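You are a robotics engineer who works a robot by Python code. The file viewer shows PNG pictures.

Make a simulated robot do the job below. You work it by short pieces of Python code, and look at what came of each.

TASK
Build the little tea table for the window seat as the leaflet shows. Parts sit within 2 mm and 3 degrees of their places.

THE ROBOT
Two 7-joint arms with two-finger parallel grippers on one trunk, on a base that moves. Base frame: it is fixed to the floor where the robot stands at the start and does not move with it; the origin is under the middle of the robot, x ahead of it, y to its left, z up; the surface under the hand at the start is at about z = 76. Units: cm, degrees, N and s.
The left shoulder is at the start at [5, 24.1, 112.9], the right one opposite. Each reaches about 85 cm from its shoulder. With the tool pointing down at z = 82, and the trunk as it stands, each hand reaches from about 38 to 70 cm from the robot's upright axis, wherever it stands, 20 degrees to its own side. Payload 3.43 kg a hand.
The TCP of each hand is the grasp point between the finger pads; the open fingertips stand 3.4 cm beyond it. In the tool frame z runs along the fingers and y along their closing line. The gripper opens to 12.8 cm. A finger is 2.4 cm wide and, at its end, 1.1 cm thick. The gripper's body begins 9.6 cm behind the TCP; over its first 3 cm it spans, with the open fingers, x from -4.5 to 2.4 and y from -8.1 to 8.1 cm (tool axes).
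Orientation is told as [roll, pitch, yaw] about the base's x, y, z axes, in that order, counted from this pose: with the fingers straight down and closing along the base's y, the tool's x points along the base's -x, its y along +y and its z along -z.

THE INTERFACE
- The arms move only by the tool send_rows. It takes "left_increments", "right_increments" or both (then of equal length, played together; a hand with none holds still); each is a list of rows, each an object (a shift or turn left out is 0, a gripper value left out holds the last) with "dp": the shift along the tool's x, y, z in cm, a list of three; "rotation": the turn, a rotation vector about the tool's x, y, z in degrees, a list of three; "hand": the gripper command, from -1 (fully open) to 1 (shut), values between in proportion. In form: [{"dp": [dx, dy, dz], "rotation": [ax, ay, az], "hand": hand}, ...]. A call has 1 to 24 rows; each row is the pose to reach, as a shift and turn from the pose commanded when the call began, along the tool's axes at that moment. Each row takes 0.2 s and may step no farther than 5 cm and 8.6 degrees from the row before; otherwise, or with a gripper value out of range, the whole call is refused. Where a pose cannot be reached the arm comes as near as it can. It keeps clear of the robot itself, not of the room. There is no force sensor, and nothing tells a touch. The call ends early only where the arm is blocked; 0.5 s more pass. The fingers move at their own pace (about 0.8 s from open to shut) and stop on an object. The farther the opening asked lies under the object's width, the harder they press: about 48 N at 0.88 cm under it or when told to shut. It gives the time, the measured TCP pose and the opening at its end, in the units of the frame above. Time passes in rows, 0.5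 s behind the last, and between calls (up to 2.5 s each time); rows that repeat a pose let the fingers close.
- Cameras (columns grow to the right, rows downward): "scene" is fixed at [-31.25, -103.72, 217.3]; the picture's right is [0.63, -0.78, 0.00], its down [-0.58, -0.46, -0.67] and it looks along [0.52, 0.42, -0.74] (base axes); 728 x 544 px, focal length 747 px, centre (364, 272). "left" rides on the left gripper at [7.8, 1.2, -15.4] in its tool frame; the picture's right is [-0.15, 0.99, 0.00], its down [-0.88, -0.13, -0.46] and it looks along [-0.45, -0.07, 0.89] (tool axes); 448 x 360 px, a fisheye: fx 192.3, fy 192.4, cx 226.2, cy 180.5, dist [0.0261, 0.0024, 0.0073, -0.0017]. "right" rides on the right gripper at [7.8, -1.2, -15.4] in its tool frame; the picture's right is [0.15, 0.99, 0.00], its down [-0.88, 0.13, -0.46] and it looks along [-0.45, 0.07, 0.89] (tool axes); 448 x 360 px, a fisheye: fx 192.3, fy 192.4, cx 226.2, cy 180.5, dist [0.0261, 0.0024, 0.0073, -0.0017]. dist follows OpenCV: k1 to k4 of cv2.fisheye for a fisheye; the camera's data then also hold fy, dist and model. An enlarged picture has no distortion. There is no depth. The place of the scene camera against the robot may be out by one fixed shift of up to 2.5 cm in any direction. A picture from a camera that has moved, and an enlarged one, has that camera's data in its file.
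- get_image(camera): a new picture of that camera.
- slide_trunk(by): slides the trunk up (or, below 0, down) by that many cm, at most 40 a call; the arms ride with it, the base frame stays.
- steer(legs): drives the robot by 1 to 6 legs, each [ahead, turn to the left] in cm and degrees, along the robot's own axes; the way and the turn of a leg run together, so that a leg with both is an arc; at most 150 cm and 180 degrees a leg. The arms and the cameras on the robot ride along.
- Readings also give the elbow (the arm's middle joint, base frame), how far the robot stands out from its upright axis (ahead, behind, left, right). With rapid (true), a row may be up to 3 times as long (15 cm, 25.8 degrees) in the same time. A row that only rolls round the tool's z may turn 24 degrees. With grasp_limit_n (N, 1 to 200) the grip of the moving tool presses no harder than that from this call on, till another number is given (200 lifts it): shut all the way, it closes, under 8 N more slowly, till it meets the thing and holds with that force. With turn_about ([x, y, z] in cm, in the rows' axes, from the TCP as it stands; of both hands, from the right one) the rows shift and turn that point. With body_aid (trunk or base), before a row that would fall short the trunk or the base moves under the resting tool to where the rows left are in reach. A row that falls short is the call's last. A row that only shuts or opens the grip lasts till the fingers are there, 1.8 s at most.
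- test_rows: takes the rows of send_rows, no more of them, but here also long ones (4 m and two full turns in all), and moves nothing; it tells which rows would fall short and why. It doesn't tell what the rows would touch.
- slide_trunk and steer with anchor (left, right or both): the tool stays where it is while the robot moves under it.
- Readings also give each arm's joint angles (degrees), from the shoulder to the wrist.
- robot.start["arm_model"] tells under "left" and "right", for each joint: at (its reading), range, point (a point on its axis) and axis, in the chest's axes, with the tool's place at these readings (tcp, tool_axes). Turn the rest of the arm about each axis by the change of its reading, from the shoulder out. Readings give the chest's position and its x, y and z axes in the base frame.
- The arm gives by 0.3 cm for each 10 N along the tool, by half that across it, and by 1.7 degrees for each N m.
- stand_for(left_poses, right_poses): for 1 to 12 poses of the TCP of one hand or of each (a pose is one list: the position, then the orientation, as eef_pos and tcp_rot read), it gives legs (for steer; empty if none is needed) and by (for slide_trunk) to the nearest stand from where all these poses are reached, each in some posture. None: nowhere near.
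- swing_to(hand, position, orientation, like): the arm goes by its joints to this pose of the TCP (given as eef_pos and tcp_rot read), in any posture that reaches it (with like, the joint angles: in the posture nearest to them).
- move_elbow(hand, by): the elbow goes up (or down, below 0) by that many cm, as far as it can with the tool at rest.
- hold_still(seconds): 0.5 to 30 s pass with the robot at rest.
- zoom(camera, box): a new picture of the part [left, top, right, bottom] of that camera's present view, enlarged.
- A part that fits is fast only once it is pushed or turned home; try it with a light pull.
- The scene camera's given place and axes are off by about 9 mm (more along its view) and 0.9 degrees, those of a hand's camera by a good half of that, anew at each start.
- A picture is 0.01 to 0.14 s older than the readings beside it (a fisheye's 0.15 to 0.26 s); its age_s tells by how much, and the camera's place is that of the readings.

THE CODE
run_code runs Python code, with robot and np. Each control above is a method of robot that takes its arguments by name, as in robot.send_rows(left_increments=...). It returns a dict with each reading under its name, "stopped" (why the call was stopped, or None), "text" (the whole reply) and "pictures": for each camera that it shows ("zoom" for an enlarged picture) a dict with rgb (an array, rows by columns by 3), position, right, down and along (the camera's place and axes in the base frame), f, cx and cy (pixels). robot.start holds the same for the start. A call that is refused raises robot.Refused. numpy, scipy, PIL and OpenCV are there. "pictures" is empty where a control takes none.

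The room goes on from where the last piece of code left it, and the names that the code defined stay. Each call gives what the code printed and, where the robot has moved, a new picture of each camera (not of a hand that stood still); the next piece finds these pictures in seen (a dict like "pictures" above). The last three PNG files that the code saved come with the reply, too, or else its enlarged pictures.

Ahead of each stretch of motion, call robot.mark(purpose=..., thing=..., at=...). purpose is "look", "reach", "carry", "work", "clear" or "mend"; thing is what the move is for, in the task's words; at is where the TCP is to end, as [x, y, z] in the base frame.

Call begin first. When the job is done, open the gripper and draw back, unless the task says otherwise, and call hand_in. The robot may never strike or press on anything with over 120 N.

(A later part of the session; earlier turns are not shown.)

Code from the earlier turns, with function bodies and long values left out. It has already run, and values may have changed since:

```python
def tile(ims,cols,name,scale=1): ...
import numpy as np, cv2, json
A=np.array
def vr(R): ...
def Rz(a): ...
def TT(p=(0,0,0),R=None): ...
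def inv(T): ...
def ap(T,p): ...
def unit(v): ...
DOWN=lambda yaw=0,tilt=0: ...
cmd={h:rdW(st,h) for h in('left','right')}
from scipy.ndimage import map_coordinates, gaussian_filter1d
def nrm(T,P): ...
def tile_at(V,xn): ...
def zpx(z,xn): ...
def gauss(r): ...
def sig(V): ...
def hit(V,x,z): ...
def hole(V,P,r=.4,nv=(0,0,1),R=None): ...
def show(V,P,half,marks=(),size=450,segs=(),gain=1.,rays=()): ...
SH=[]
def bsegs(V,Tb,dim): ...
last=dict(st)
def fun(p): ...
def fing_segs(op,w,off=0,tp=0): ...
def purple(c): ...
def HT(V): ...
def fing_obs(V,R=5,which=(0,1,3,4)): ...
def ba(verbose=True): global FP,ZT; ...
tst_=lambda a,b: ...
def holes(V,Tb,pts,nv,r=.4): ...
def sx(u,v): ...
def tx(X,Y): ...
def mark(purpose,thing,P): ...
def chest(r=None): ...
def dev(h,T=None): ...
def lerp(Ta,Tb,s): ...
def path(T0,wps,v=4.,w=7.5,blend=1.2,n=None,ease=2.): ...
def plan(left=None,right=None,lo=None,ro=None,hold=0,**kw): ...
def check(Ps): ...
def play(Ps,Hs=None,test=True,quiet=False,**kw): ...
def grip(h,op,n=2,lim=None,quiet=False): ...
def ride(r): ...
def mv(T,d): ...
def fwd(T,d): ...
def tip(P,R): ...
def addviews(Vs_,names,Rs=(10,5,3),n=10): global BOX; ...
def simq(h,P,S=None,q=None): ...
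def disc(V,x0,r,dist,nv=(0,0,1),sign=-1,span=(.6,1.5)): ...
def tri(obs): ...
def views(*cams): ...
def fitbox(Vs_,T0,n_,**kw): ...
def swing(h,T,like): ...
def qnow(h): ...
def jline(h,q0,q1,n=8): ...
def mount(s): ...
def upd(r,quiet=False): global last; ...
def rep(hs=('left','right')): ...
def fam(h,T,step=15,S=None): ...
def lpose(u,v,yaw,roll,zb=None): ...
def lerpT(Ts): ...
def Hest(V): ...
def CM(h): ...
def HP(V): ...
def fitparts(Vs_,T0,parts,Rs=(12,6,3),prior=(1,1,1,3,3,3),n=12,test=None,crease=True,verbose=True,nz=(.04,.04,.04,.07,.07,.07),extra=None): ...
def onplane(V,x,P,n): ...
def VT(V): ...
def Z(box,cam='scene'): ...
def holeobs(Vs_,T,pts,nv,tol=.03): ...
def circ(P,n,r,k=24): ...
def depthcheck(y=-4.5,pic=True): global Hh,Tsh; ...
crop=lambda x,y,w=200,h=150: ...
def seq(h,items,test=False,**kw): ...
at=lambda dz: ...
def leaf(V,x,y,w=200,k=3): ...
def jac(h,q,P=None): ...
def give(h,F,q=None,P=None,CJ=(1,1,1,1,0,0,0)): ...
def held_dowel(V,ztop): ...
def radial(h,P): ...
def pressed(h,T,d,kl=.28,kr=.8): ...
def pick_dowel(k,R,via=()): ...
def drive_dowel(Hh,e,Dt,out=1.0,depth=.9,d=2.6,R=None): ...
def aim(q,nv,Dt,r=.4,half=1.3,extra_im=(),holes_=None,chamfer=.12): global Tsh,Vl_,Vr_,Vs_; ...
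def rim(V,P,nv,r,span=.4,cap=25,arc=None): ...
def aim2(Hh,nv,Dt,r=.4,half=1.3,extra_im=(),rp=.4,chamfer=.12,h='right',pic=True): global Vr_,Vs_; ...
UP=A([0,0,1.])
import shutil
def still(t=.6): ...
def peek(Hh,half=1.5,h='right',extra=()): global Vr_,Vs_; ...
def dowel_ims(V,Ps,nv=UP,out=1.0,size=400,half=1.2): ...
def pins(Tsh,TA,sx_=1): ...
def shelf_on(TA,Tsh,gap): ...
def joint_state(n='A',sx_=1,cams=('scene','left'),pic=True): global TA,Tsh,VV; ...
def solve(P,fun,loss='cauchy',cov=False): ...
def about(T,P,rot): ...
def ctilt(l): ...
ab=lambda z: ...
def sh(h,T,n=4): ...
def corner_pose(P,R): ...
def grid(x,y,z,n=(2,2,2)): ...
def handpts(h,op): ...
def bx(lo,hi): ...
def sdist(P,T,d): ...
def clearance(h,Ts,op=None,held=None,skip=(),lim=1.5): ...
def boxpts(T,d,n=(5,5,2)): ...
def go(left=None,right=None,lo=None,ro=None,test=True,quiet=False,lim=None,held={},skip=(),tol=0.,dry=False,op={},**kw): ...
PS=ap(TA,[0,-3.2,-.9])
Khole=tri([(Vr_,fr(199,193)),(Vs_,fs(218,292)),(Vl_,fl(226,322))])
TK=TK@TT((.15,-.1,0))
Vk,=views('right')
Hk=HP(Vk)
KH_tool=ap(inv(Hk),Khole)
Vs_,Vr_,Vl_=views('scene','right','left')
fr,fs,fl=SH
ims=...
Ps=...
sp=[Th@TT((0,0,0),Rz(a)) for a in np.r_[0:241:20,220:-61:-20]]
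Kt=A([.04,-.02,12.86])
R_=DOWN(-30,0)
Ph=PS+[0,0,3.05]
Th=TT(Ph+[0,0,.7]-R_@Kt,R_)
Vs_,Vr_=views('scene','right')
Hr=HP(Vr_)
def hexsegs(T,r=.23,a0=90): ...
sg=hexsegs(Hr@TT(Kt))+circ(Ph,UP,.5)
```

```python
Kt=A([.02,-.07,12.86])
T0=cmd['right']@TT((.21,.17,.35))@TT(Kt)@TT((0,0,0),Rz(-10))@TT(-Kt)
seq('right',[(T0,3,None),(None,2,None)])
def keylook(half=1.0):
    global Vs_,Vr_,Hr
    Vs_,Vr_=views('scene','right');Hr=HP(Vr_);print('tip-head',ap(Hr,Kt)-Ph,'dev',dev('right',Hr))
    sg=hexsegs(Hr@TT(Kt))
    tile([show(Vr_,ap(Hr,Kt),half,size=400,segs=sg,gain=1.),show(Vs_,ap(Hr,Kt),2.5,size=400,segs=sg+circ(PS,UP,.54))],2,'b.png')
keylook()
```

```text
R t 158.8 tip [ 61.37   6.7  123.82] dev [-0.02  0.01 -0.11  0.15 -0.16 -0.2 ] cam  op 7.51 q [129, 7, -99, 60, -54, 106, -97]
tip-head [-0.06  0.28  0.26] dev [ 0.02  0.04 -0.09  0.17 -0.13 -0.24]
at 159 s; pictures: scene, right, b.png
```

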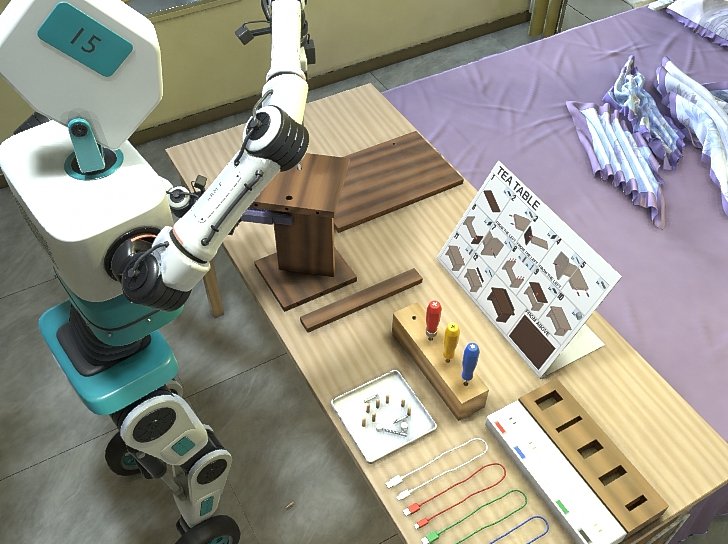

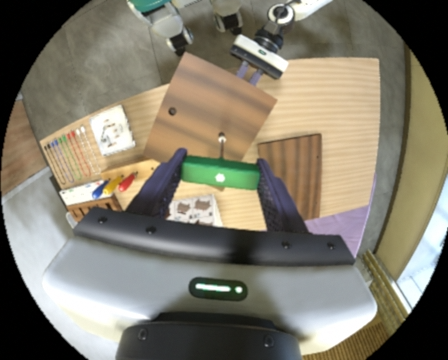

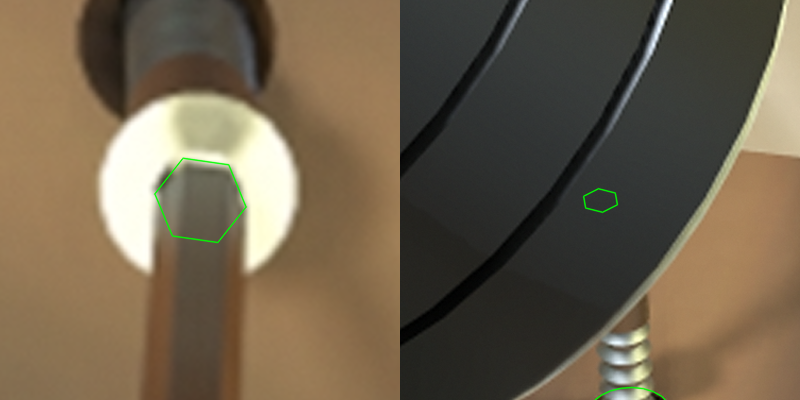

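```python
mark('work','screw',fwd(T0,3.5))
T1=fwd(T0,.26+.3+.3)
seq('right',[(T1,3,None),(None,1,None)]);keylook();shutil.copy('b.png','a.png')
s='''
def spinposes(T,ang,feed,K,step=20.):
    n=int(np.ceil(abs(ang)/step))+1;sp=np.minimum(1,np.minimum(np.arange(n)+.5,n-.5-np.arange(n))/1.0);s=np.cumsum(sp)/sp.sum()
    K=A([K[0],K[1],0.]);return [T@TT(K+[0,0,feed*x],Rz(ang*x))@TT(-K) for x in s]
'''
open('lib.py','a').write(s);exec(s)
P=spinposes(T1,170,.14,Kt,15)
try: play({'right':P+[P[-1]]},test=False)
except robot.Refused as ex:
    print(ex);play({'right':P+[P[-1]]},test=False,rapid=True)
rep(['left']);keylook()
```

```text
R t 159.7 tip [ 61.37   6.7  122.96] dev [-0.02 -0.01  0.01  0.12 -0.26 -0.3 ] cam  op 7.51 q [129, 8, -99, 61, -54, 105, -96]
tip-head [ 0.02  0.15 -0.44] dev [ 0.06 -0.07  0.07  0.12 -0.28 -0.3 ]
R t 162.8 tip [ 61.3    6.58 122.82] dev [ 0.05  0.03  0.12 -0.45 -0.23  0.1 ] cam  op 7.51 q [143, 1, -128, 62, -30, 94, 61]
L t 162.8 tip [59.78  7.95 96.18] dev [-0.02  0.01  0.14 -0.37 -0.47 -0.1 ] cam  op 1.77 q [26, 46, -72, 118, -73, -22, -68]
tip-head [-0.03  0.06 -0.49] dev [ 0.03 -0.02  0.16 -0.5  -0.21  0.01]
at 163 s; pictures: scene, right, left, a.png, b.png
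```

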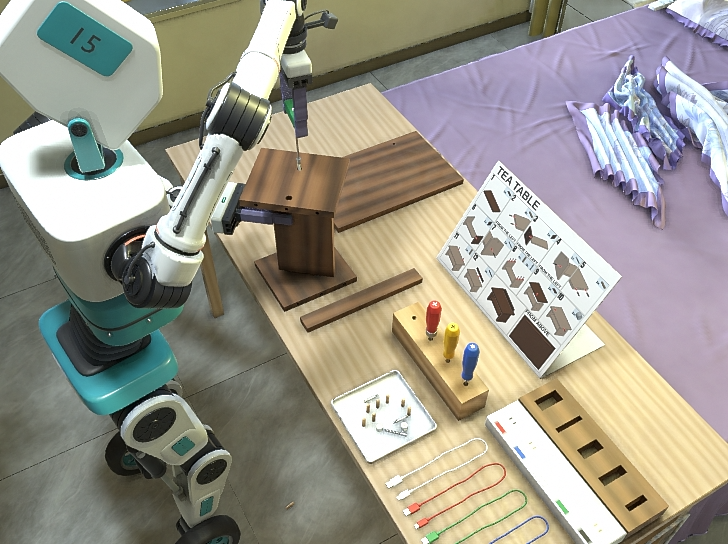

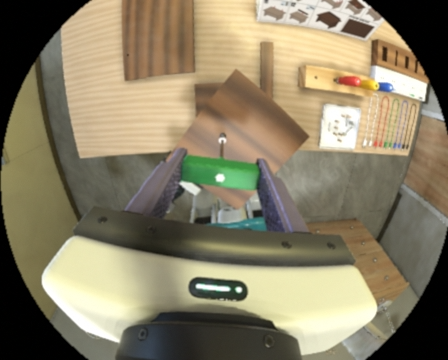

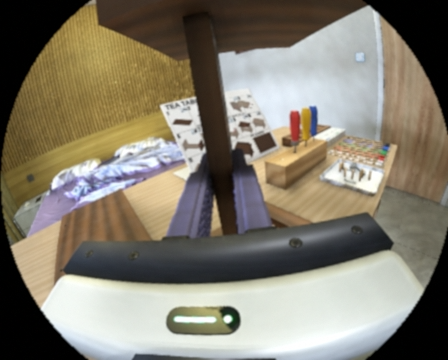

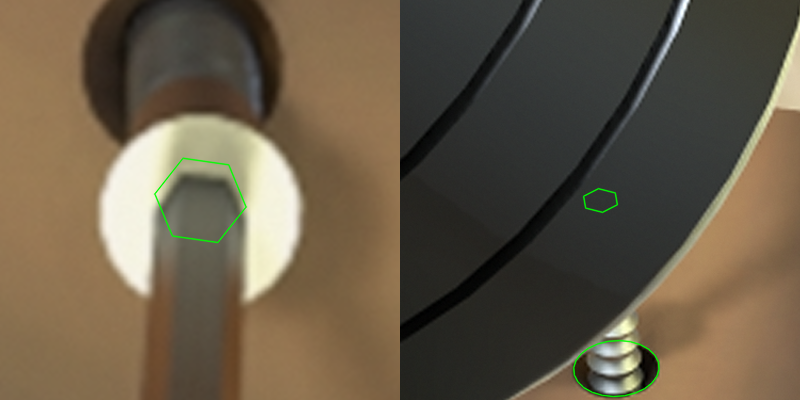

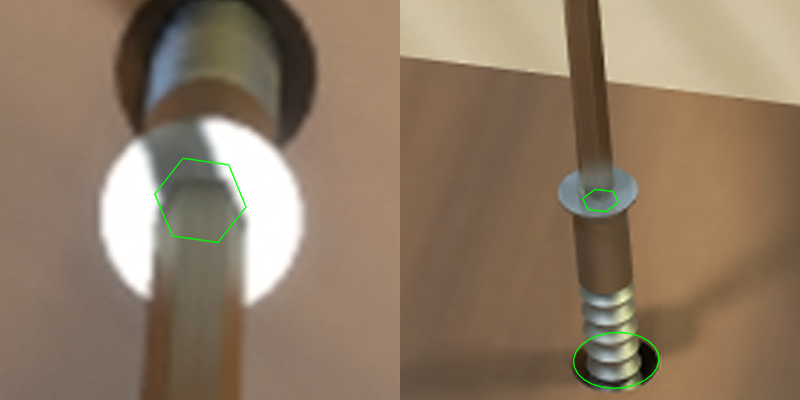

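```python
s='''
def brightrim(V,P,nv,r,span=.4):
    T=VT(V);z=tile_at(V,nrm(T,P));nv=unit(nv);e1=T[:3,3]-P;e1=unit(e1-nv*(e1@nv));e2=np.cross(nv,e1)
    g=cv2.GaussianBlur(z['rgb'].astype(np.float32),(0,0),.7);an=np.radians(np.arange(-180,180,6));D=np.cos(an)[:,None]*e1+np.sin(an)[:,None]*e2
    c=A(P,float);w=max(.03,1.5*ap(inv(T),P)[2]/z['f'])
    for sp,st_ in((span,.025),(.03,.005)):
        k=np.arange(-sp,sp+1e-6,st_);C=c+k[:,None,None]*e1+k[None,:,None]*e2
        def f(rr):
            px=zpx(z,nrm(T,C[:,:,None,:]+rr*D));return np.stack([map_coordinates(g[...,i],[px[...,1],px[...,0]],order=1,mode='nearest') for i in range(3)],-1)
        sc=np.tanh(np.linalg.norm(f(r-w)-f(r+w),axis=-1)/50).mean(-1);i,j=np.unravel_index(sc.argmax(),sc.shape);c=C[i,j]
    brightrim.sc=sc.max();return c
def yawof(T): return np.degrees(np.arctan2(-T[1,0],-T[0,0]))
'''
open('lib.py','a').write(s);exec(s)
Ka=A([.02,-.13,12.86])      # the bit as seen from the turning axis
P=spinposes(cmd['right'],70,.06,Ka,18);Te=P[-1];up_=fwd(Te,-.75)
axis_xy=ap(T0,Ka)[:2]
Ts=TT((0,0,0),DOWN(43,0));Ts[:3,3]=np.r_[axis_xy,ap(up_,Ka)[2]]-Ts[:3,:3]@Ka
P+=[lerp(Te,up_,.6),up_]+spinposes(up_,-303,0,Ka,22)[:-1]+[Ts];print(len(P),yawof(Te),yawof(P[-2]),P[-2][:3,3],Ts[:3,3])
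play({'right':P+[Ts]*2},rapid=True)
def headlook(gap,pic=True):
    global Vs_,Vr_,Hr
    Vs_,Vr_=views('scene','right');Hr=HP(Vr_);Pg=ap(Hr,Kt+[0,0,gap]);c=brightrim(Vr_,Pg,UP,.5);e=ap(inv(Hr),c)-Kt
    print('head from bit',e,round(brightrim.sc,2),'dev',dev('right',Hr))
    if pic:tile([show(Vr_,ap(Hr,Kt),1,size=400,segs=hexsegs(Hr@TT(Kt))+circ(c,UP,.5)),show(Vs_,PS+[0,0,2],2.5,size=400,segs=hexsegs(Hr@TT(Kt))+circ(PS,UP,.54),marks=[PS+[0,0,z] for z in(1,2,3)])],2,'b.png')
    return e
Kt=A([.0,-.06,12.86]);e=headlook(.4)
```

```text
22 100.0 32.17857142857145 [ 61.29   6.82 126.91] [ 61.24   6.7  126.91]
Traceback (most recent call last):
  File "code84", line 21, in <module>
    play({'right':P+[Ts]*2},rapid=True)
    ~~~~^^^^^^^^^^^^^^^^^^^^^^^^^^^^^^^
RuntimeError: ['right hand would fall short: row 20, 21, 22, 23, 24 (row 20: joint 3, 7 at its end (1 is at the shoulder); short by 0.1 cm and 37.0 degrees; another posture of the arm reaches the last pose; with body_aid the robot looks for a place from which the rows are in reach)']
at 163 s; pictures: scene
```

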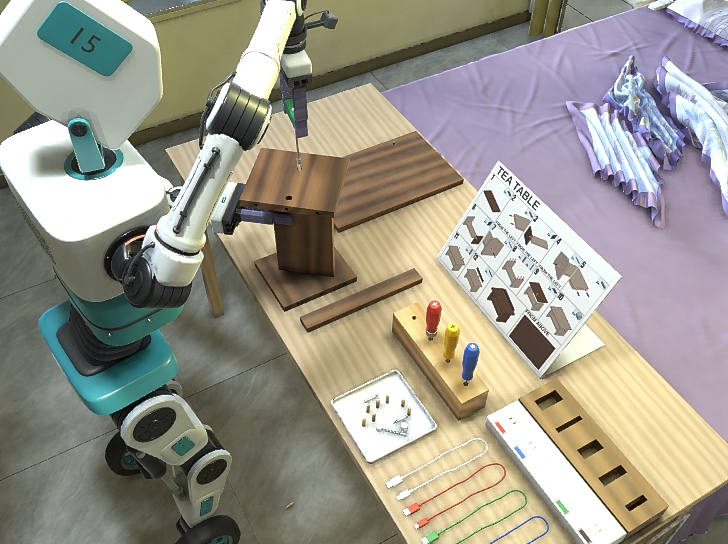

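```python
def startpose(yaw,z):
    T=TT((0,0,0),DOWN(yaw,0));T[:3,3]=np.r_[axis_xy,z]-T[:3,:3]@Ka;return T
for end,back in((-280,303),(-290,303),(-260,243),(-250,243)):
    P=spinposes(cmd['right'],-190-end,.07,Ka,18);Te=P[-1];up_=fwd(Te,-.75);Ts=startpose(end+back,ap(up_,Ka)[2])
    P+=[up_]+spinposes(up_,-back,0,Ka,22)[:-1]+[Ts];F=spinposes(Ts,back,0,Ka,22)
    print(end,back,check({'right':P+F})[0][:160],check({'right':P})[0][:100])
```

```text
-280 303 right hand would fall short: row 13, 14, 15, 16, 17 (row 13: joint 3, 7 at its end (1 is at the shoulder); short by 0.2 cm and 57.0 degrees; another posture of  right hand would fall short: row 20, 21, 22 (row 20: joint 3, 7 at its end (1 is at the shoulder); s
-290 303 right hand would fall short: row 14, 15, 16 (row 14: joint 3, 7 at its end (1 is at the shoulder); short by 0.2 cm and 45.0 degrees; another posture of the arm  right hand would fall short: row 22, 23 (row 22: joint 3, 7 at its end (1 is at the shoulder); short
-260 243 every row is in reach every row is in reach
-250 243 right hand would fall short: row 14, 15 (row 14: joint 3, 7 at its end (1 is at the shoulder); short by 0.2 cm and 55.0 degrees; another posture of the arm reac right hand would fall short: row 19 (row 19: joint 3, 7 at its end (1 is at the shoulder); short by
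at 163 s; pictures: scene
```

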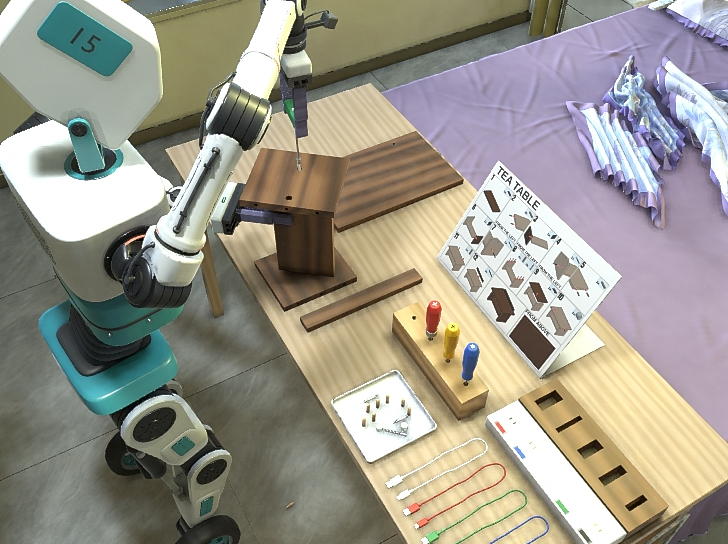

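```python
P=spinposes(cmd['right'],70,.06,Ka,18);Te=P[-1];up_=fwd(Te,-.75);Ts=startpose(-17,ap(up_,Ka)[2])
P+=[lerp(Te,up_,.6),up_]+spinposes(up_,-243,0,Ka,22)[:-1]+[Ts]
play({'right':P+[Ts]*2},rapid=True)
Kt=A([.0,-.06,12.86])
def headlook(gap,pic=True):
    global Vs_,Vr_,Hr
    Vs_,Vr_=views('scene','right');Hr=HP(Vr_);Pg=ap(Hr,Kt+[0,0,gap]);c=brightrim(Vr_,Pg,UP,.5);e=ap(inv(Hr),c)-Kt
    print('head from bit',e,round(brightrim.sc,2),'dev',dev('right',Hr))
    if pic:tile([show(Vr_,ap(Hr,Kt),1,size=400,segs=hexsegs(Hr@TT(Kt))+circ(c,UP,.5)),show(Vs_,PS+[0,0,2],2.5,size=400,segs=hexsegs(Hr@TT(Kt))+circ(PS,UP,.54),marks=[PS+[0,0,z] for z in(1,2,3)])],2,'b.png')
    return e
e=headlook(.4)
```

```text
R t 167.3 tip [ 61.37   6.71 123.51] dev [ 0.07  0.14  0.04  0.03  0.1  -0.  ] cam  op 7.51 q [127, 7, -96, 60, -57, 107, -99]
head from bit [-0.05 -0.24  0.4 ] 0.85 dev [ 0.08  0.07 -0.    0.05  0.14 -0.04]
at 167 s; pictures: scene, right, left, b.png
```

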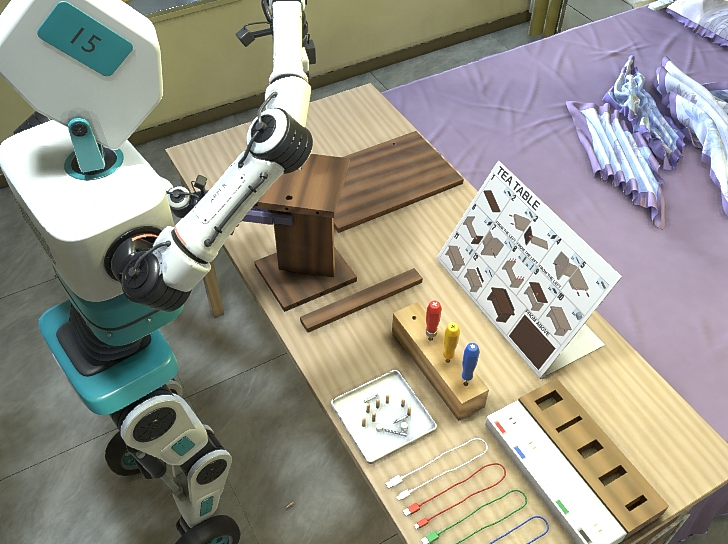

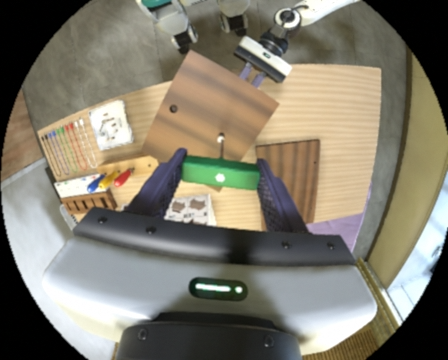

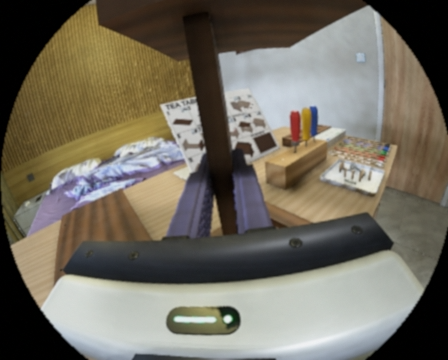

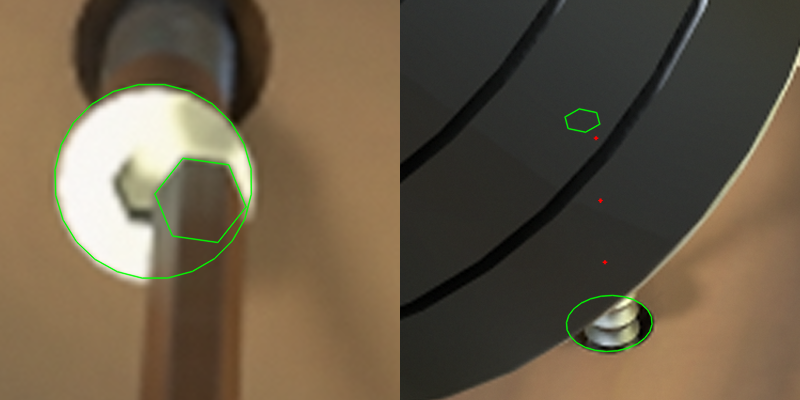

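```python
s='''
def head_height(V,h0,span=.45):
    best_=None
    T=VT(V);P=PS+[0,0,h0];c=brightrim(V,P,UP,.5,span);x=nrm(T,c);d=T[:3,:3]@[*x,1];n=unit([d[0],d[1],0])
    Q=onplane(V,x,PS,n);return Q[2]-PS[2],brightrim.sc
def stroke(e,hh,ang=243,pitch=.3,push=.3,back=True,step=22,pic=False):
    """e: head from the bit; hh: the head's height over the board"""
    T0=cmd['right']@TT((e[0],e[1],0));dz=ap(T0,Kt)[2]-(PS[2]+hh);T1=fwd(T0,dz+.22+push)
    P=[T0,fwd(T0,dz*.7),fwd(T0,dz+.15),T1]+spinposes(T1,ang,pitch*ang/360,Ka,step)
    play({'right':P+[P[-1]]},rapid=True,quiet=True);Te=P[-1]
    Vs,Vr=views('scene','right');H=HP(Vr);h2,sc=head_height(Vs,max(hh-pitch*ang/360,0));dv=dev('right',H)
    print('t',last['time_s'],'head',round(h2,2),'score',round(sc,2),'bit under head',round(PS[2]+h2-ap(H,Kt)[2],2),'dev',dv,'left',dev('left')[3:],'op',last['right_opening'])
    if pic:stroke.ims.append(show(Vs,PS+[0,0,1.3],2,size=300,segs=circ(PS,UP,.54)+circ(PS+[0,0,h2],UP,.5)))
    if back:unwind(T0,Te,h2,ang)
    return h2,dv
def unwind(T0,Te,h2,ang=243):
    up_=fwd(Te,ap(Te,Kt)[2]-(PS[2]+h2+.45));Ts=fwd(T0,ap(T0,Kt)[2]-(PS[2]+h2+.45))
    play({'right':[lerp(Te,up_,.6),up_]+spinposes(up_,-ang,0,Ka,22)[:-1]+[Ts]*3},rapid=True,quiet=True)
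'''
open('lib.py','a').write(s);exec(s)
stroke.ims=[];hh=2.66
for i in range(2):
    hh,dv=stroke(e,hh,pic=True);e=headlook(.45)
    if np.hypot(*e[:2])>.45:break
tile(stroke.ims,4,'a.png')
```

```text
Traceback (most recent call last):
  File "code87", line 24, in <module>
    hh,dv=stroke(e,hh,pic=True);e=headlook(.45)
          ~~~~~~^^^^^^^^^^^^^^^
RuntimeError: ['right hand would fall short: row 14, 15, 16, 17, 18 (row 14: joint 6, 7 at its end (1 is at the shoulder); short by 0.1 cm and 88.0 degrees; another posture of the arm reaches the last pose; with body_aid the robot looks for a place from which the rows are in reach)']
at 167 s; pictures: scene
```

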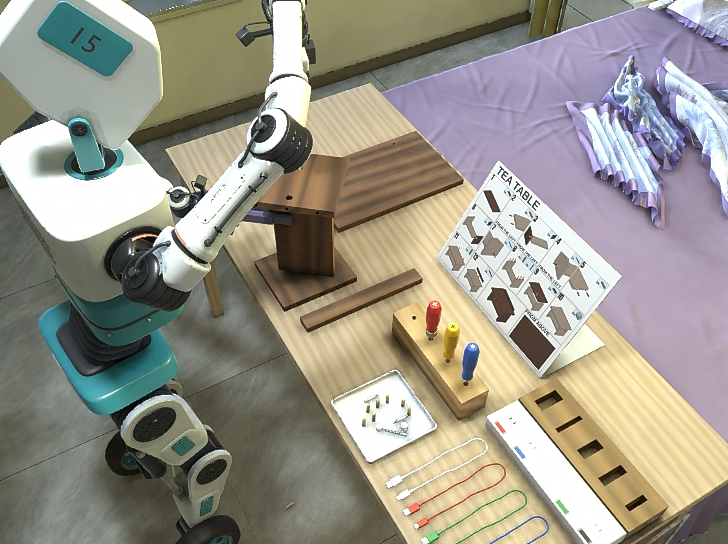

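```python
s='''
def rows_for(T0,Ts,hands=None):
    out=[];pv=np.zeros(3)
    for i,T in enumerate(Ts):
        D=inv(T0)@T;w=vr(D[:3,:3]);a=np.linalg.norm(w)
        if a>1e-6:w=min([w/a*(a+k*360) for k in(-1,0,1)],key=lambda x:np.linalg.norm(x-pv))
        pv=w;r={'dp':[float(x) for x in D[:3,3]],'rotation':[float(x) for x in w]}
        if hands is not None and hands[i] is not None: r['hand']=float(hands[i])
        out.append(r)
    return out
'''
open('lib.py','a').write(s);exec(s)
T0=cmd['right']
for a1,a2 in((243,-243),(263,-303),(273,-303)):
    P=spinposes(T0,a1,0,Ka,30);P+=spinposes(P[-1],a2,0,Ka,30);print(a1,a2,len(P),check({'right':P})[0][:200])
```

```text
243 -243 20 every row is in reach
263 -303 22 every row is in reach
273 -303 23 every row is in reach
at 167 s; pictures: scene
```

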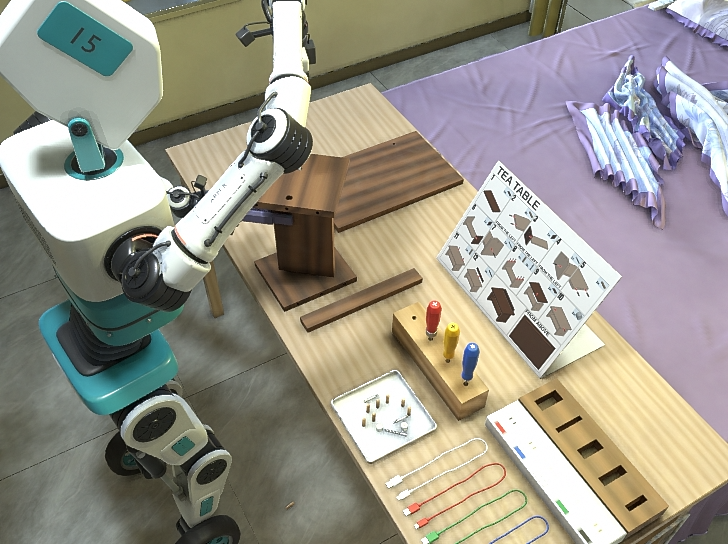

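```python
s='''
def unwind(T0,Te,h2,ang=303):
    up_=fwd(Te,ap(Te,Kt)[2]-(PS[2]+h2+.45));P=spinposes(up_,-303,0,Ka,23)
    play({'right':[lerp(Te,up_,.6),up_]+P+[P[-1]]*2},rapid=True,quiet=True)
'''
open('lib.py','a').write(s);exec(s)
stroke.ims=[];hh=2.66
for ang_ in(263,303):
    hh,dv=stroke(e,hh,ang_,pic=True);e=headlook(.45)
    if np.hypot(*e[:2])>.45:break
tile(stroke.ims,4,'a.png')
```

```text
t 171.2 head 2.4 score 0.8 bit under head 0.22 dev [ 0.12  0.03  0.26  0.09 -0.36  0.68] left [-0.35 -0.61 -0.3 ] op 7.51
head from bit [0.   0.03 0.45] 0.86 dev [ 0.04  0.02  0.03 -0.05 -0.16 -0.13]
t 179.3 head 2.19 score 0.8 bit under head 0.2 dev [ 0.07 -0.08  0.36  0.1  -0.32  0.58] left [-0.28 -0.53 -0.2 ] op 7.51
head from bit [0.05 0.09 0.45] 0.87 dev [ 0.02  0.01  0.03 -0.15 -0.22 -0.26]
at 184 s; pictures: scene, right, b.png, a.png
```

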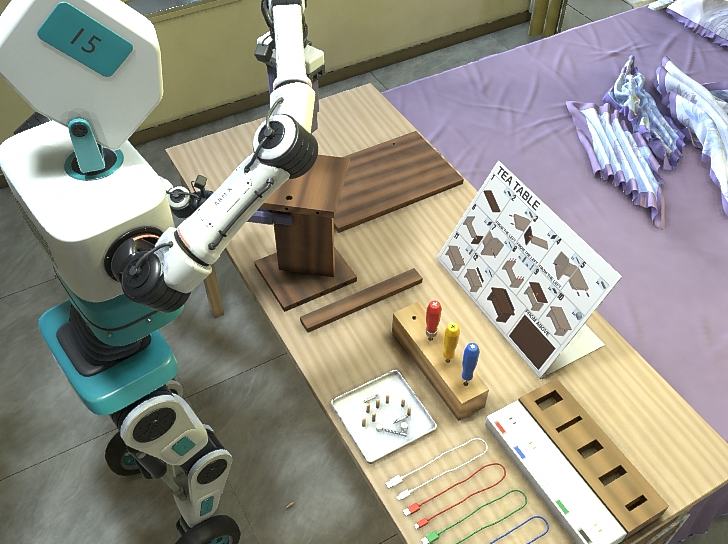

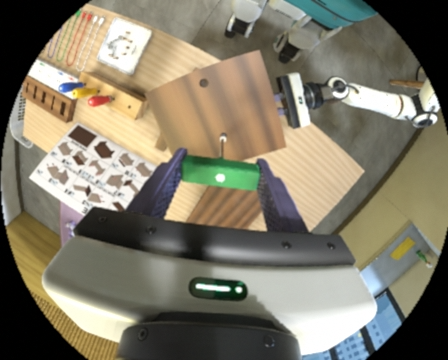

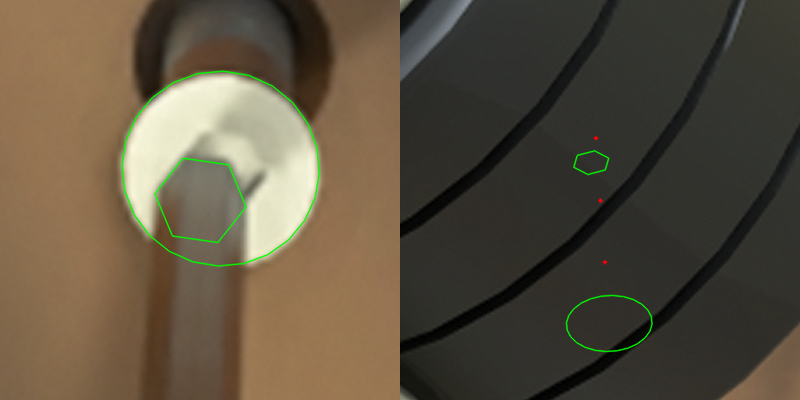

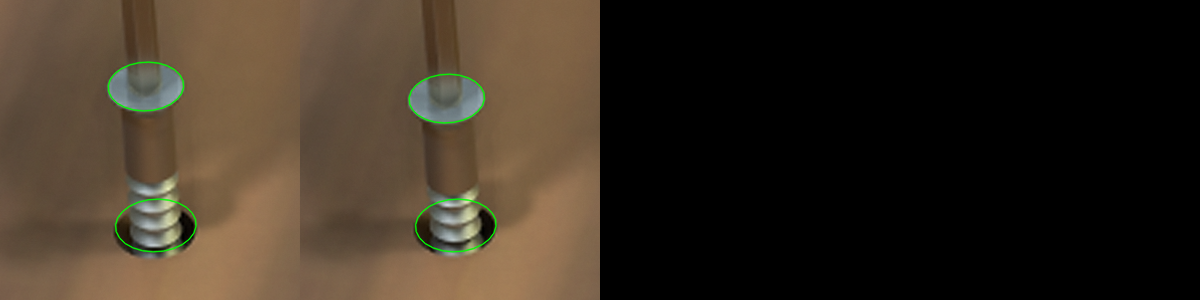

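```python
stroke.ims=[]
for i in range(7):
    h0=hh;hh,dv=stroke(e,hh,303,pic=True);e=headlook(.45,pic=(i==6))
    if np.hypot(*e[:2])>.45 or h0-hh<.12 or hh<.55 or dv[5]>3:break
tile(stroke.ims,7,'a.png')
```

```text
t 187.8 head 1.9 score 0.8 bit under head 0.17 dev [ 0.13 -0.05  0.31 -0.39 -0.31  0.9 ] left [-0.23 -0.55 -0.5 ] op 7.51
head from bit [-0.07 -0.09  0.45] 0.86 dev [ 0.06 -0.09  0.05  0.13 -0.05 -0.14]
t 196.0 head 1.65 score 0.81 bit under head 0.16 dev [-0.02 -0.01  0.37 -0.21 -0.26  1.01] left [-0.16 -0.58 -0.5 ] op 7.51
head from bit [-0.07 -0.05  0.45] 0.86 dev [ 0.08  0.03  0.06 -0.01  0.08 -0.26]
t 204.3 head 1.4 score 0.81 bit under head 0.03 dev [-0.01  0.08  0.49 -0.06 -0.06  1.23] left [-0.24 -0.55 -0.8 ] op 7.51
head from bit [0.1  0.01 0.45] 0.88 dev [ 0.15  0.   -0.02  0.11  0.18 -0.28]
t 212.4 head 1.09 score 0.82 bit under head 0.03 dev [-0.02 -0.07  0.43  0.02 -0.27  1.32] left [-0.05 -0.5  -0.8 ] op 7.51
head from bit [-0.07  0.03  0.45] 0.85 dev [ 0.11 -0.    0.05  0.05  0.08 -0.22]
t 220.7 head 0.9 score 0.8 bit under head 0.21 dev [ 0.06  0.05  0.37 -0.29  0.    1.48] left [-0.22 -0.45 -0.7 ] op 7.51
head from bit [ 0.05 -0.06  0.45] 0.87 dev [ 0.08  0.13  0.05  0.03  0.18 -0.24]
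t 228.7 head 0.56 score 0.82 bit under head 0.08 dev [-0.   -0.06  0.35 -0.13 -0.17  1.46] left [-0.04 -0.7  -1.  ] op 7.51
head from bit [-0.07  0.09  0.45] 0.85 dev [ 0.05 -0.05  0.04  0.18  0.15 -0.26]
t 236.7 head 0.38 score 0.82 bit under head 0.22 dev [ 0.11 -0.06  0.38 -0.08  0.09  1.82] left [-0.21 -0.45 -1.1 ] op 7.51
head from bit [ 0.06 -0.01  0.45] 0.87 dev [ 0.14 -0.01  0.13 -0.11  0.2  -0.14]
at 241 s; pictures: scene, right, left, b.png
```

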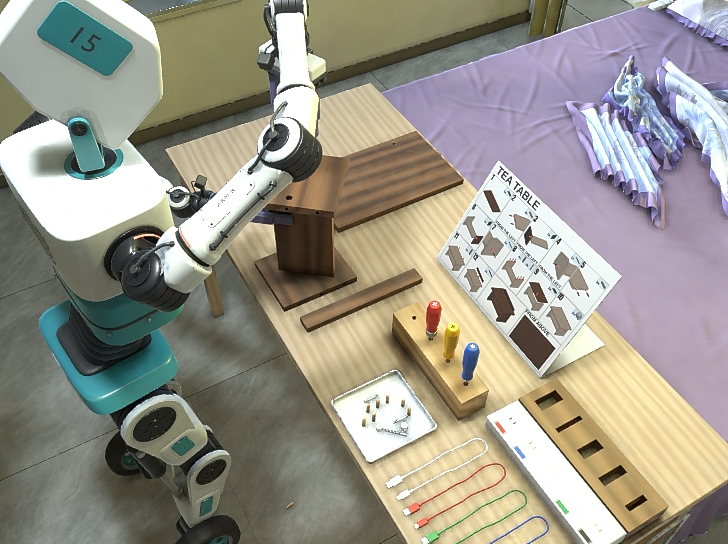

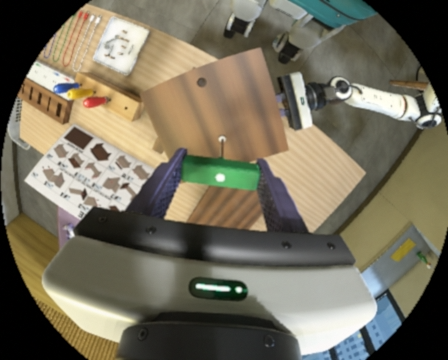

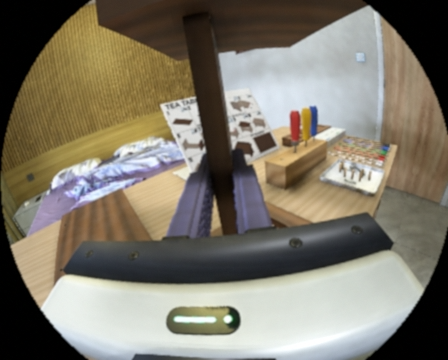

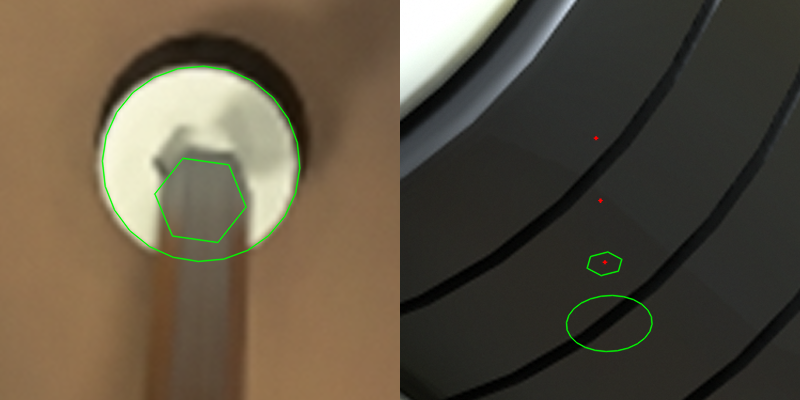

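```python
Kt=A([.05,-.06,12.86]);Ka=A([.06,-.1,12.86]);e=e-[.05,0,0];stroke.ims=[]
hh,dv=stroke(e,hh,303,pic=True);e=headlook(.45,pic=False)
hh,dv=stroke(e,hh,45,back=False,pic=True,step=15)
def more(ang):
    P=spinposes(cmd['right'],ang,.3*ang/360,Ka,15);play({'right':P+[P[-1]]},rapid=True,quiet=True)
    Vs,Vr=views('scene','right');dv=dev('right',HP(Vr));print('yaw',round(yawof(cmd['right'])),'dev',dv,'left',dev('left')[3:],'op',last['right_opening'])
    stroke.ims.append(show(Vs,PS,1,size=300));return dv
for i in range(2):
    if dv[5]>2.8:break
    dv=more(35)
tile(stroke.ims,7,'a.png')
```

```text
t 244.7 head 0.09 score 0.8 bit under head 0.06 dev [ 0.06 -0.01  0.42 -0.48 -0.03  2.2 ] left [-0.21 -0.45 -1.3 ] op 7.51
head from bit [-0.06 -0.01  0.45] 0.86 dev [ 0.11  0.    0.05 -0.04  0.17 -0.18]
t 250.6 head 0.12 score 0.2 bit under head 0.13 dev [-0.05 -0.04  0.46 -0.42 -0.1   1.82] left [-0.26 -0.3  -1.1 ] op 7.51
yaw -57 dev [-0.1  -0.11  0.43 -0.05  0.08  2.27] left [-0.33 -0.5  -1.1 ] op 7.51
yaw -92 dev [-0.02  0.01  0.42 -0.31  0.1   2.08] left [-0.29 -0.41 -1.1 ] op 7.51
at 253 s; pictures: scene, right, left
```

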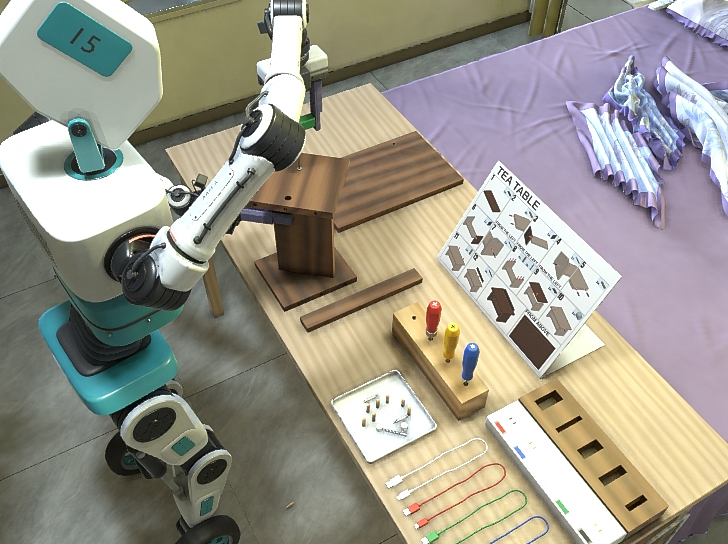

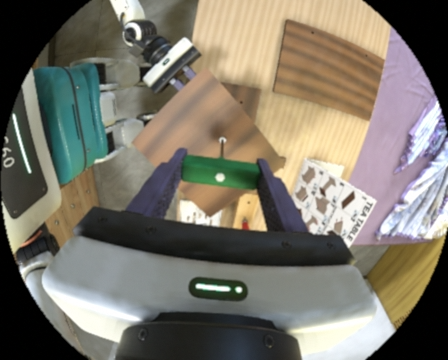

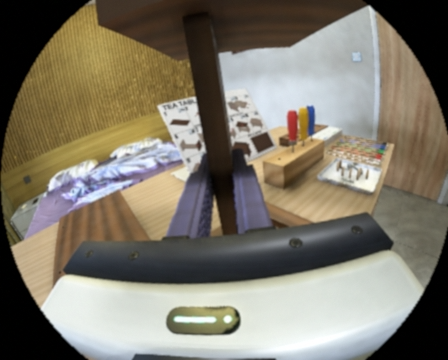

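```python
Vs_,Vr_=views('scene','right')
tile([stroke.ims[0],stroke.ims[-1],show(Vr_,PS,1,size=300)],3,'a.png',scale=1.5)
```

```text
at 253 s; pictures: a.png
```

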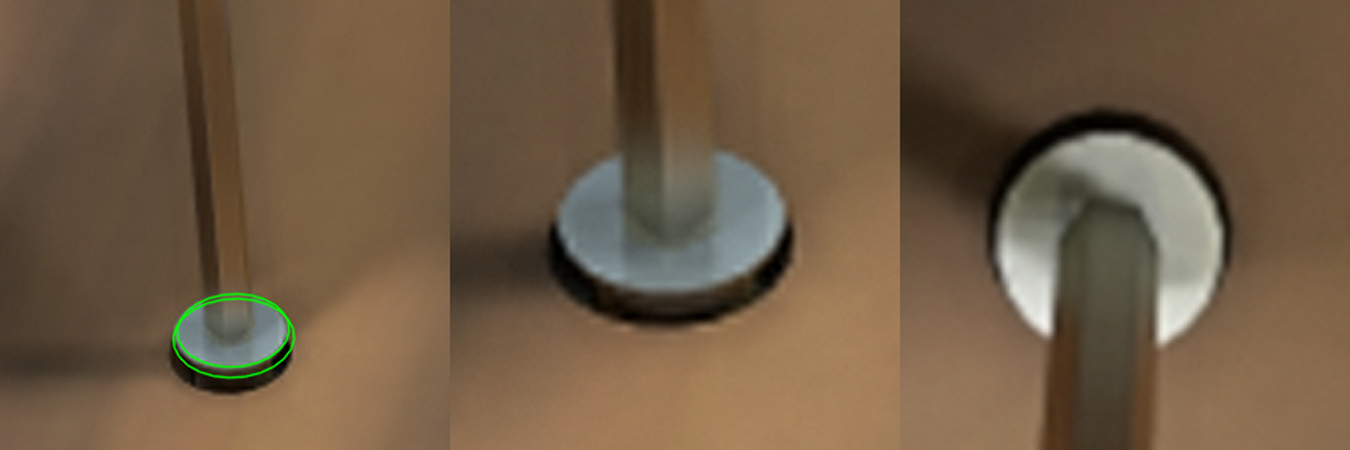

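```python
stroke.ims=[]
for a_ in(120,35,30):
    dv=more(a_)
    if dv[5]>3.2:break
tile(stroke.ims,3,'a.png',scale=1.3)
```

```text
yaw 148 dev [ 0.11 -0.04  0.46  0.1   0.23  1.85] left [-0.26 -0.31 -1.3 ] op 7.51
yaw 113 dev [ 0.02 -0.03  0.46 -0.39 -0.05  2.17] left [-0.29 -0.41 -1.2 ] op 7.51
yaw 83 dev [-0.03 -0.09  0.47 -0.32 -0.03  2.  ] left [-0.26 -0.43 -1.3 ] op 7.51
at 257 s; pictures: scene, right, left, a.png
```

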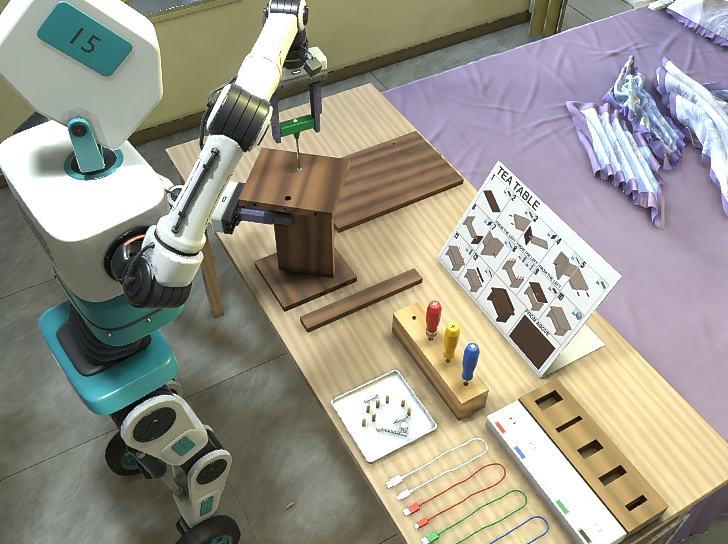

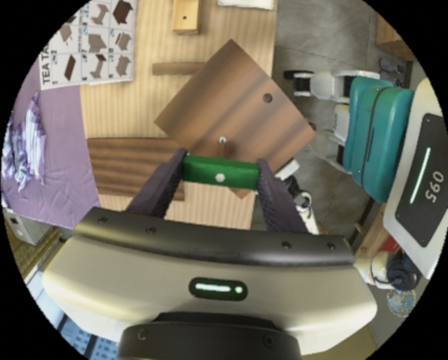

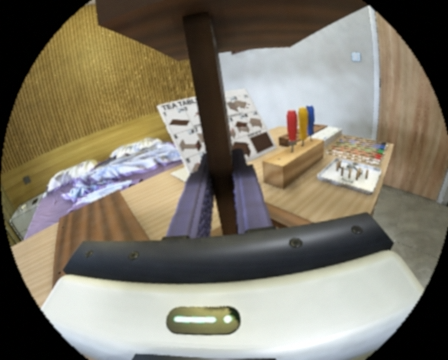

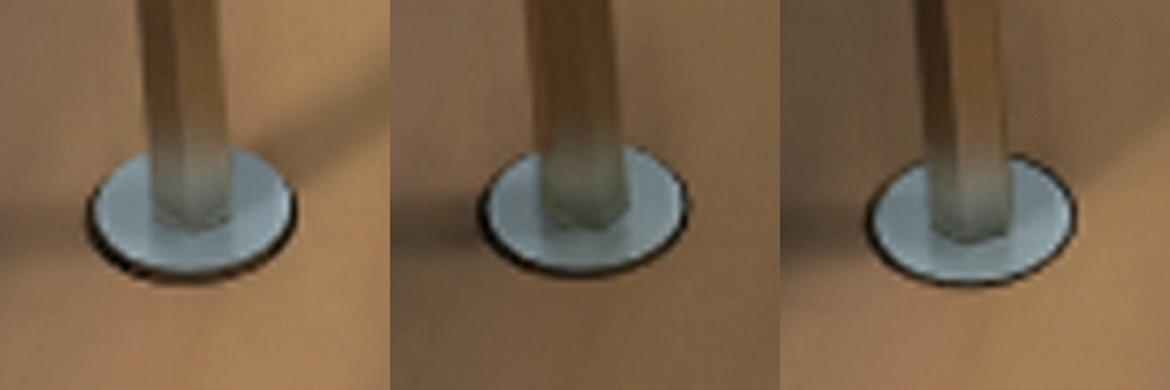

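```python
print(qnow('right'));stroke.ims=[]
def more(ang):
    T=cmd['right'];P=spinposes(T,ang,.3*ang/360,Ka,15) if ang>12 else [spinposes(T,ang,0,Ka,15)[-1]]
    play({'right':P},rapid=True,quiet=True)
    Vs,Vr=views('scene','right');dv=dev('right',HP(Vr));print('yaw',round(yawof(cmd['right'])),'dev',dv,'left',dev('left')[3:],'op',last['right_opening'],'q7',qnow('right')[6])
    stroke.ims.append(show(Vs,PS,1,size=300));return dv
for a_ in(7,7):
    dv=more(a_)
    if dv[5]>3.0 or qnow('right')[6]>160:break
tile(stroke.ims,3,'a.png',scale=1.3)
```

```text
[ 143.4    1.8 -130.4   67.2  -28.3   88.6  146.3]
yaw 76 dev [ 0.02 -0.14  0.46 -0.33  0.02  2.26] left [-0.27 -0.42 -1.4 ] op 7.51 q7 152.3
yaw 69 dev [ 0.09 -0.09  0.38 -0.24 -0.06  2.27] left [-0.28 -0.29 -1.2 ] op 7.51 q7 158.5
at 258 s; pictures: scene, right, left, a.png
```

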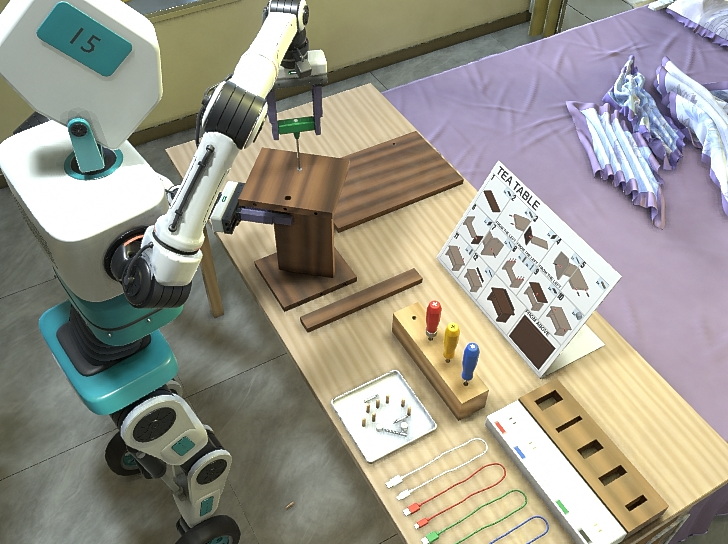

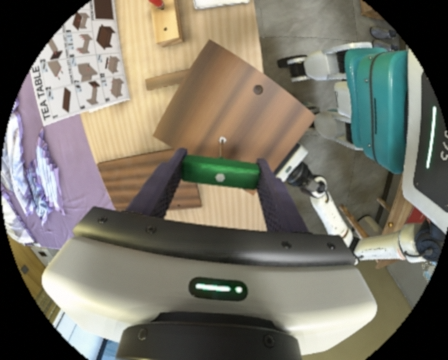

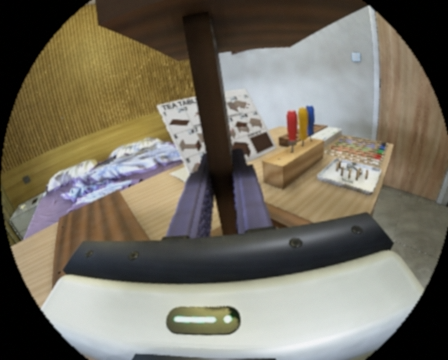

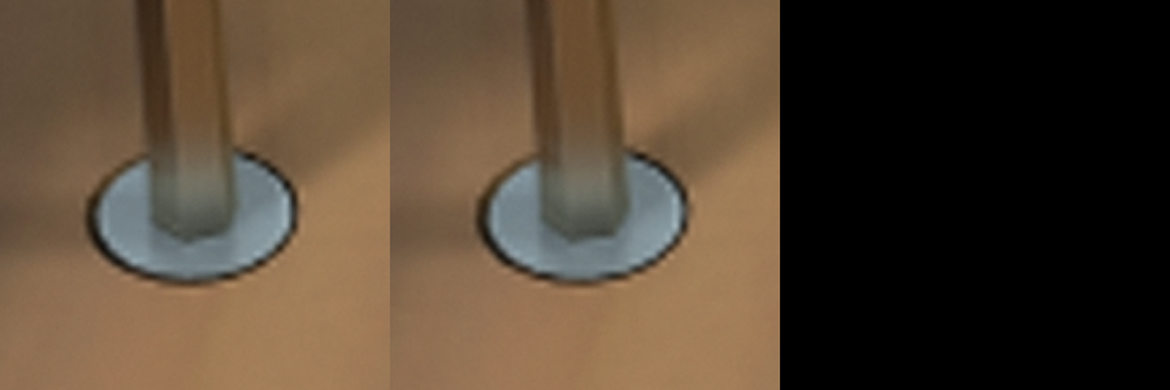

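```python
Te=cmd['right'];up_=fwd(Te,ap(Te,Kt)[2]-(PS[2]+.45));P=spinposes(up_,-184,0,Ka,23)
play({'right':[lerp(Te,up_,.6),up_]+P+[P[-1]]*2},rapid=True,quiet=True)
e=headlook(.45,pic=False);stroke.ims=[]
_,dv=stroke(e,-.05,15,back=False,step=15)
for a_ in(12,)*6:
    if dv[5]>3.0:break
    dv=more(a_)
if stroke.ims:tile(stroke.ims,6,'a.png')
```

```text
head from bit [ 0.08 -0.06  0.45] 0.87 dev [ 0.08  0.01  0.09 -0.06 -0.08  0.07]
t 262.7 head 0.26 score 0.2 bit under head 0.21 dev [ 0.1  -0.04  0.63  0.27 -0.21 -0.13] left [-0.39 -0.46 -0.1 ] op 7.51
yaw -134 dev [ 0.03 -0.02  0.68  0.13 -0.47 -0.09] left [-0.37 -0.48  0.1 ] op 7.51 q7 18.5
yaw -146 dev [ 0.09 -0.    0.72  0.05 -0.76  0.07] left [-0.42 -0.56  0.2 ] op 7.51 q7 29.5
yaw -158 dev [ 0.13 -0.09  0.65  0.29 -0.39  0.24] left [-0.37 -0.47 -0.  ] op 7.51 q7 40.5
yaw -170 dev [ 0.15 -0.01  0.62  0.04 -0.19  0.12] left [-0.37 -0.47 -0.1 ] op 7.51 q7 51.8
yaw 178 dev [ 0.13  0.03  0.63 -0.13 -0.24  0.12] left [-0.32 -0.38 -0.1 ] op 7.51 q7 63.1
yaw 166 dev [ 0.09  0.09  0.69 -0.18 -0.56  0.06] left [-0.38 -0.47 -0.3 ] op 7.51 q7 74.6
at 266 s; pictures: scene, right, left, a.png
```

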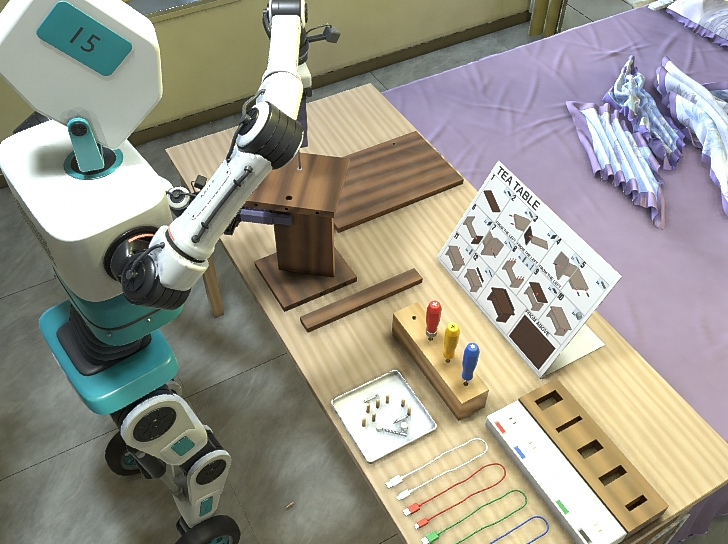

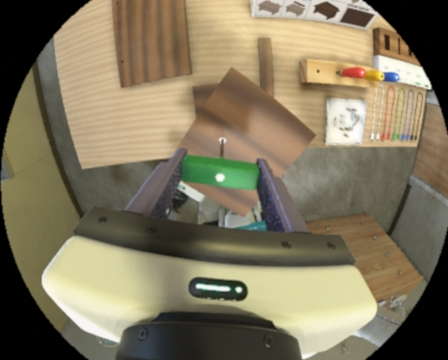

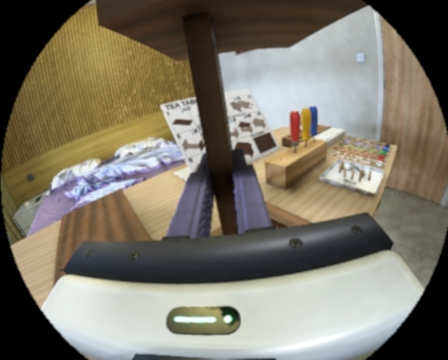

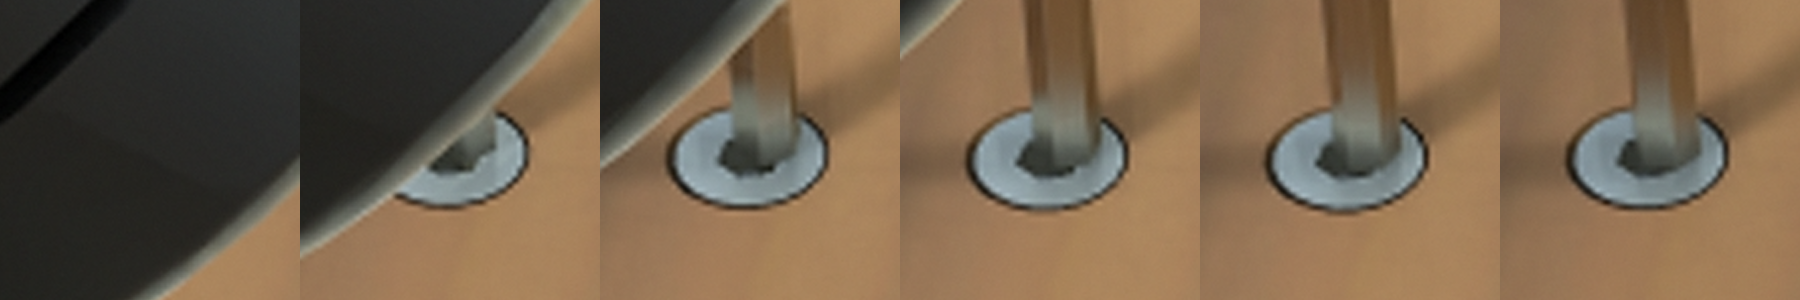

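```python
Te=cmd['right'];up_=fwd(Te,ap(Te,Kt)[2]-(PS[2]+.35));P=spinposes(up_,-27,0,Ka,15)
mark('mend','screw',up_)
play({'right':[up_]+P+[P[-1]]*2},rapid=True,quiet=True)
e=headlook(.35,pic=False);c=ap(Hr,Kt+e)
tile([show(Vr_,ap(Hr,Kt),1,size=450,segs=hexsegs(Hr@TT(Kt))+circ(c,UP,.5)),show(Vs_,PS+[0,0,.2],1,size=450,segs=hexsegs(Hr@TT(Kt))+circ(c,UP,.5))],2,'b.png')
```

```text
head from bit [0.06 0.06 0.35] 0.88 dev [ 0.15  0.05  0.08 -0.02  0.08  0.16]
at 268 s; pictures: scene, right, left, b.png
```

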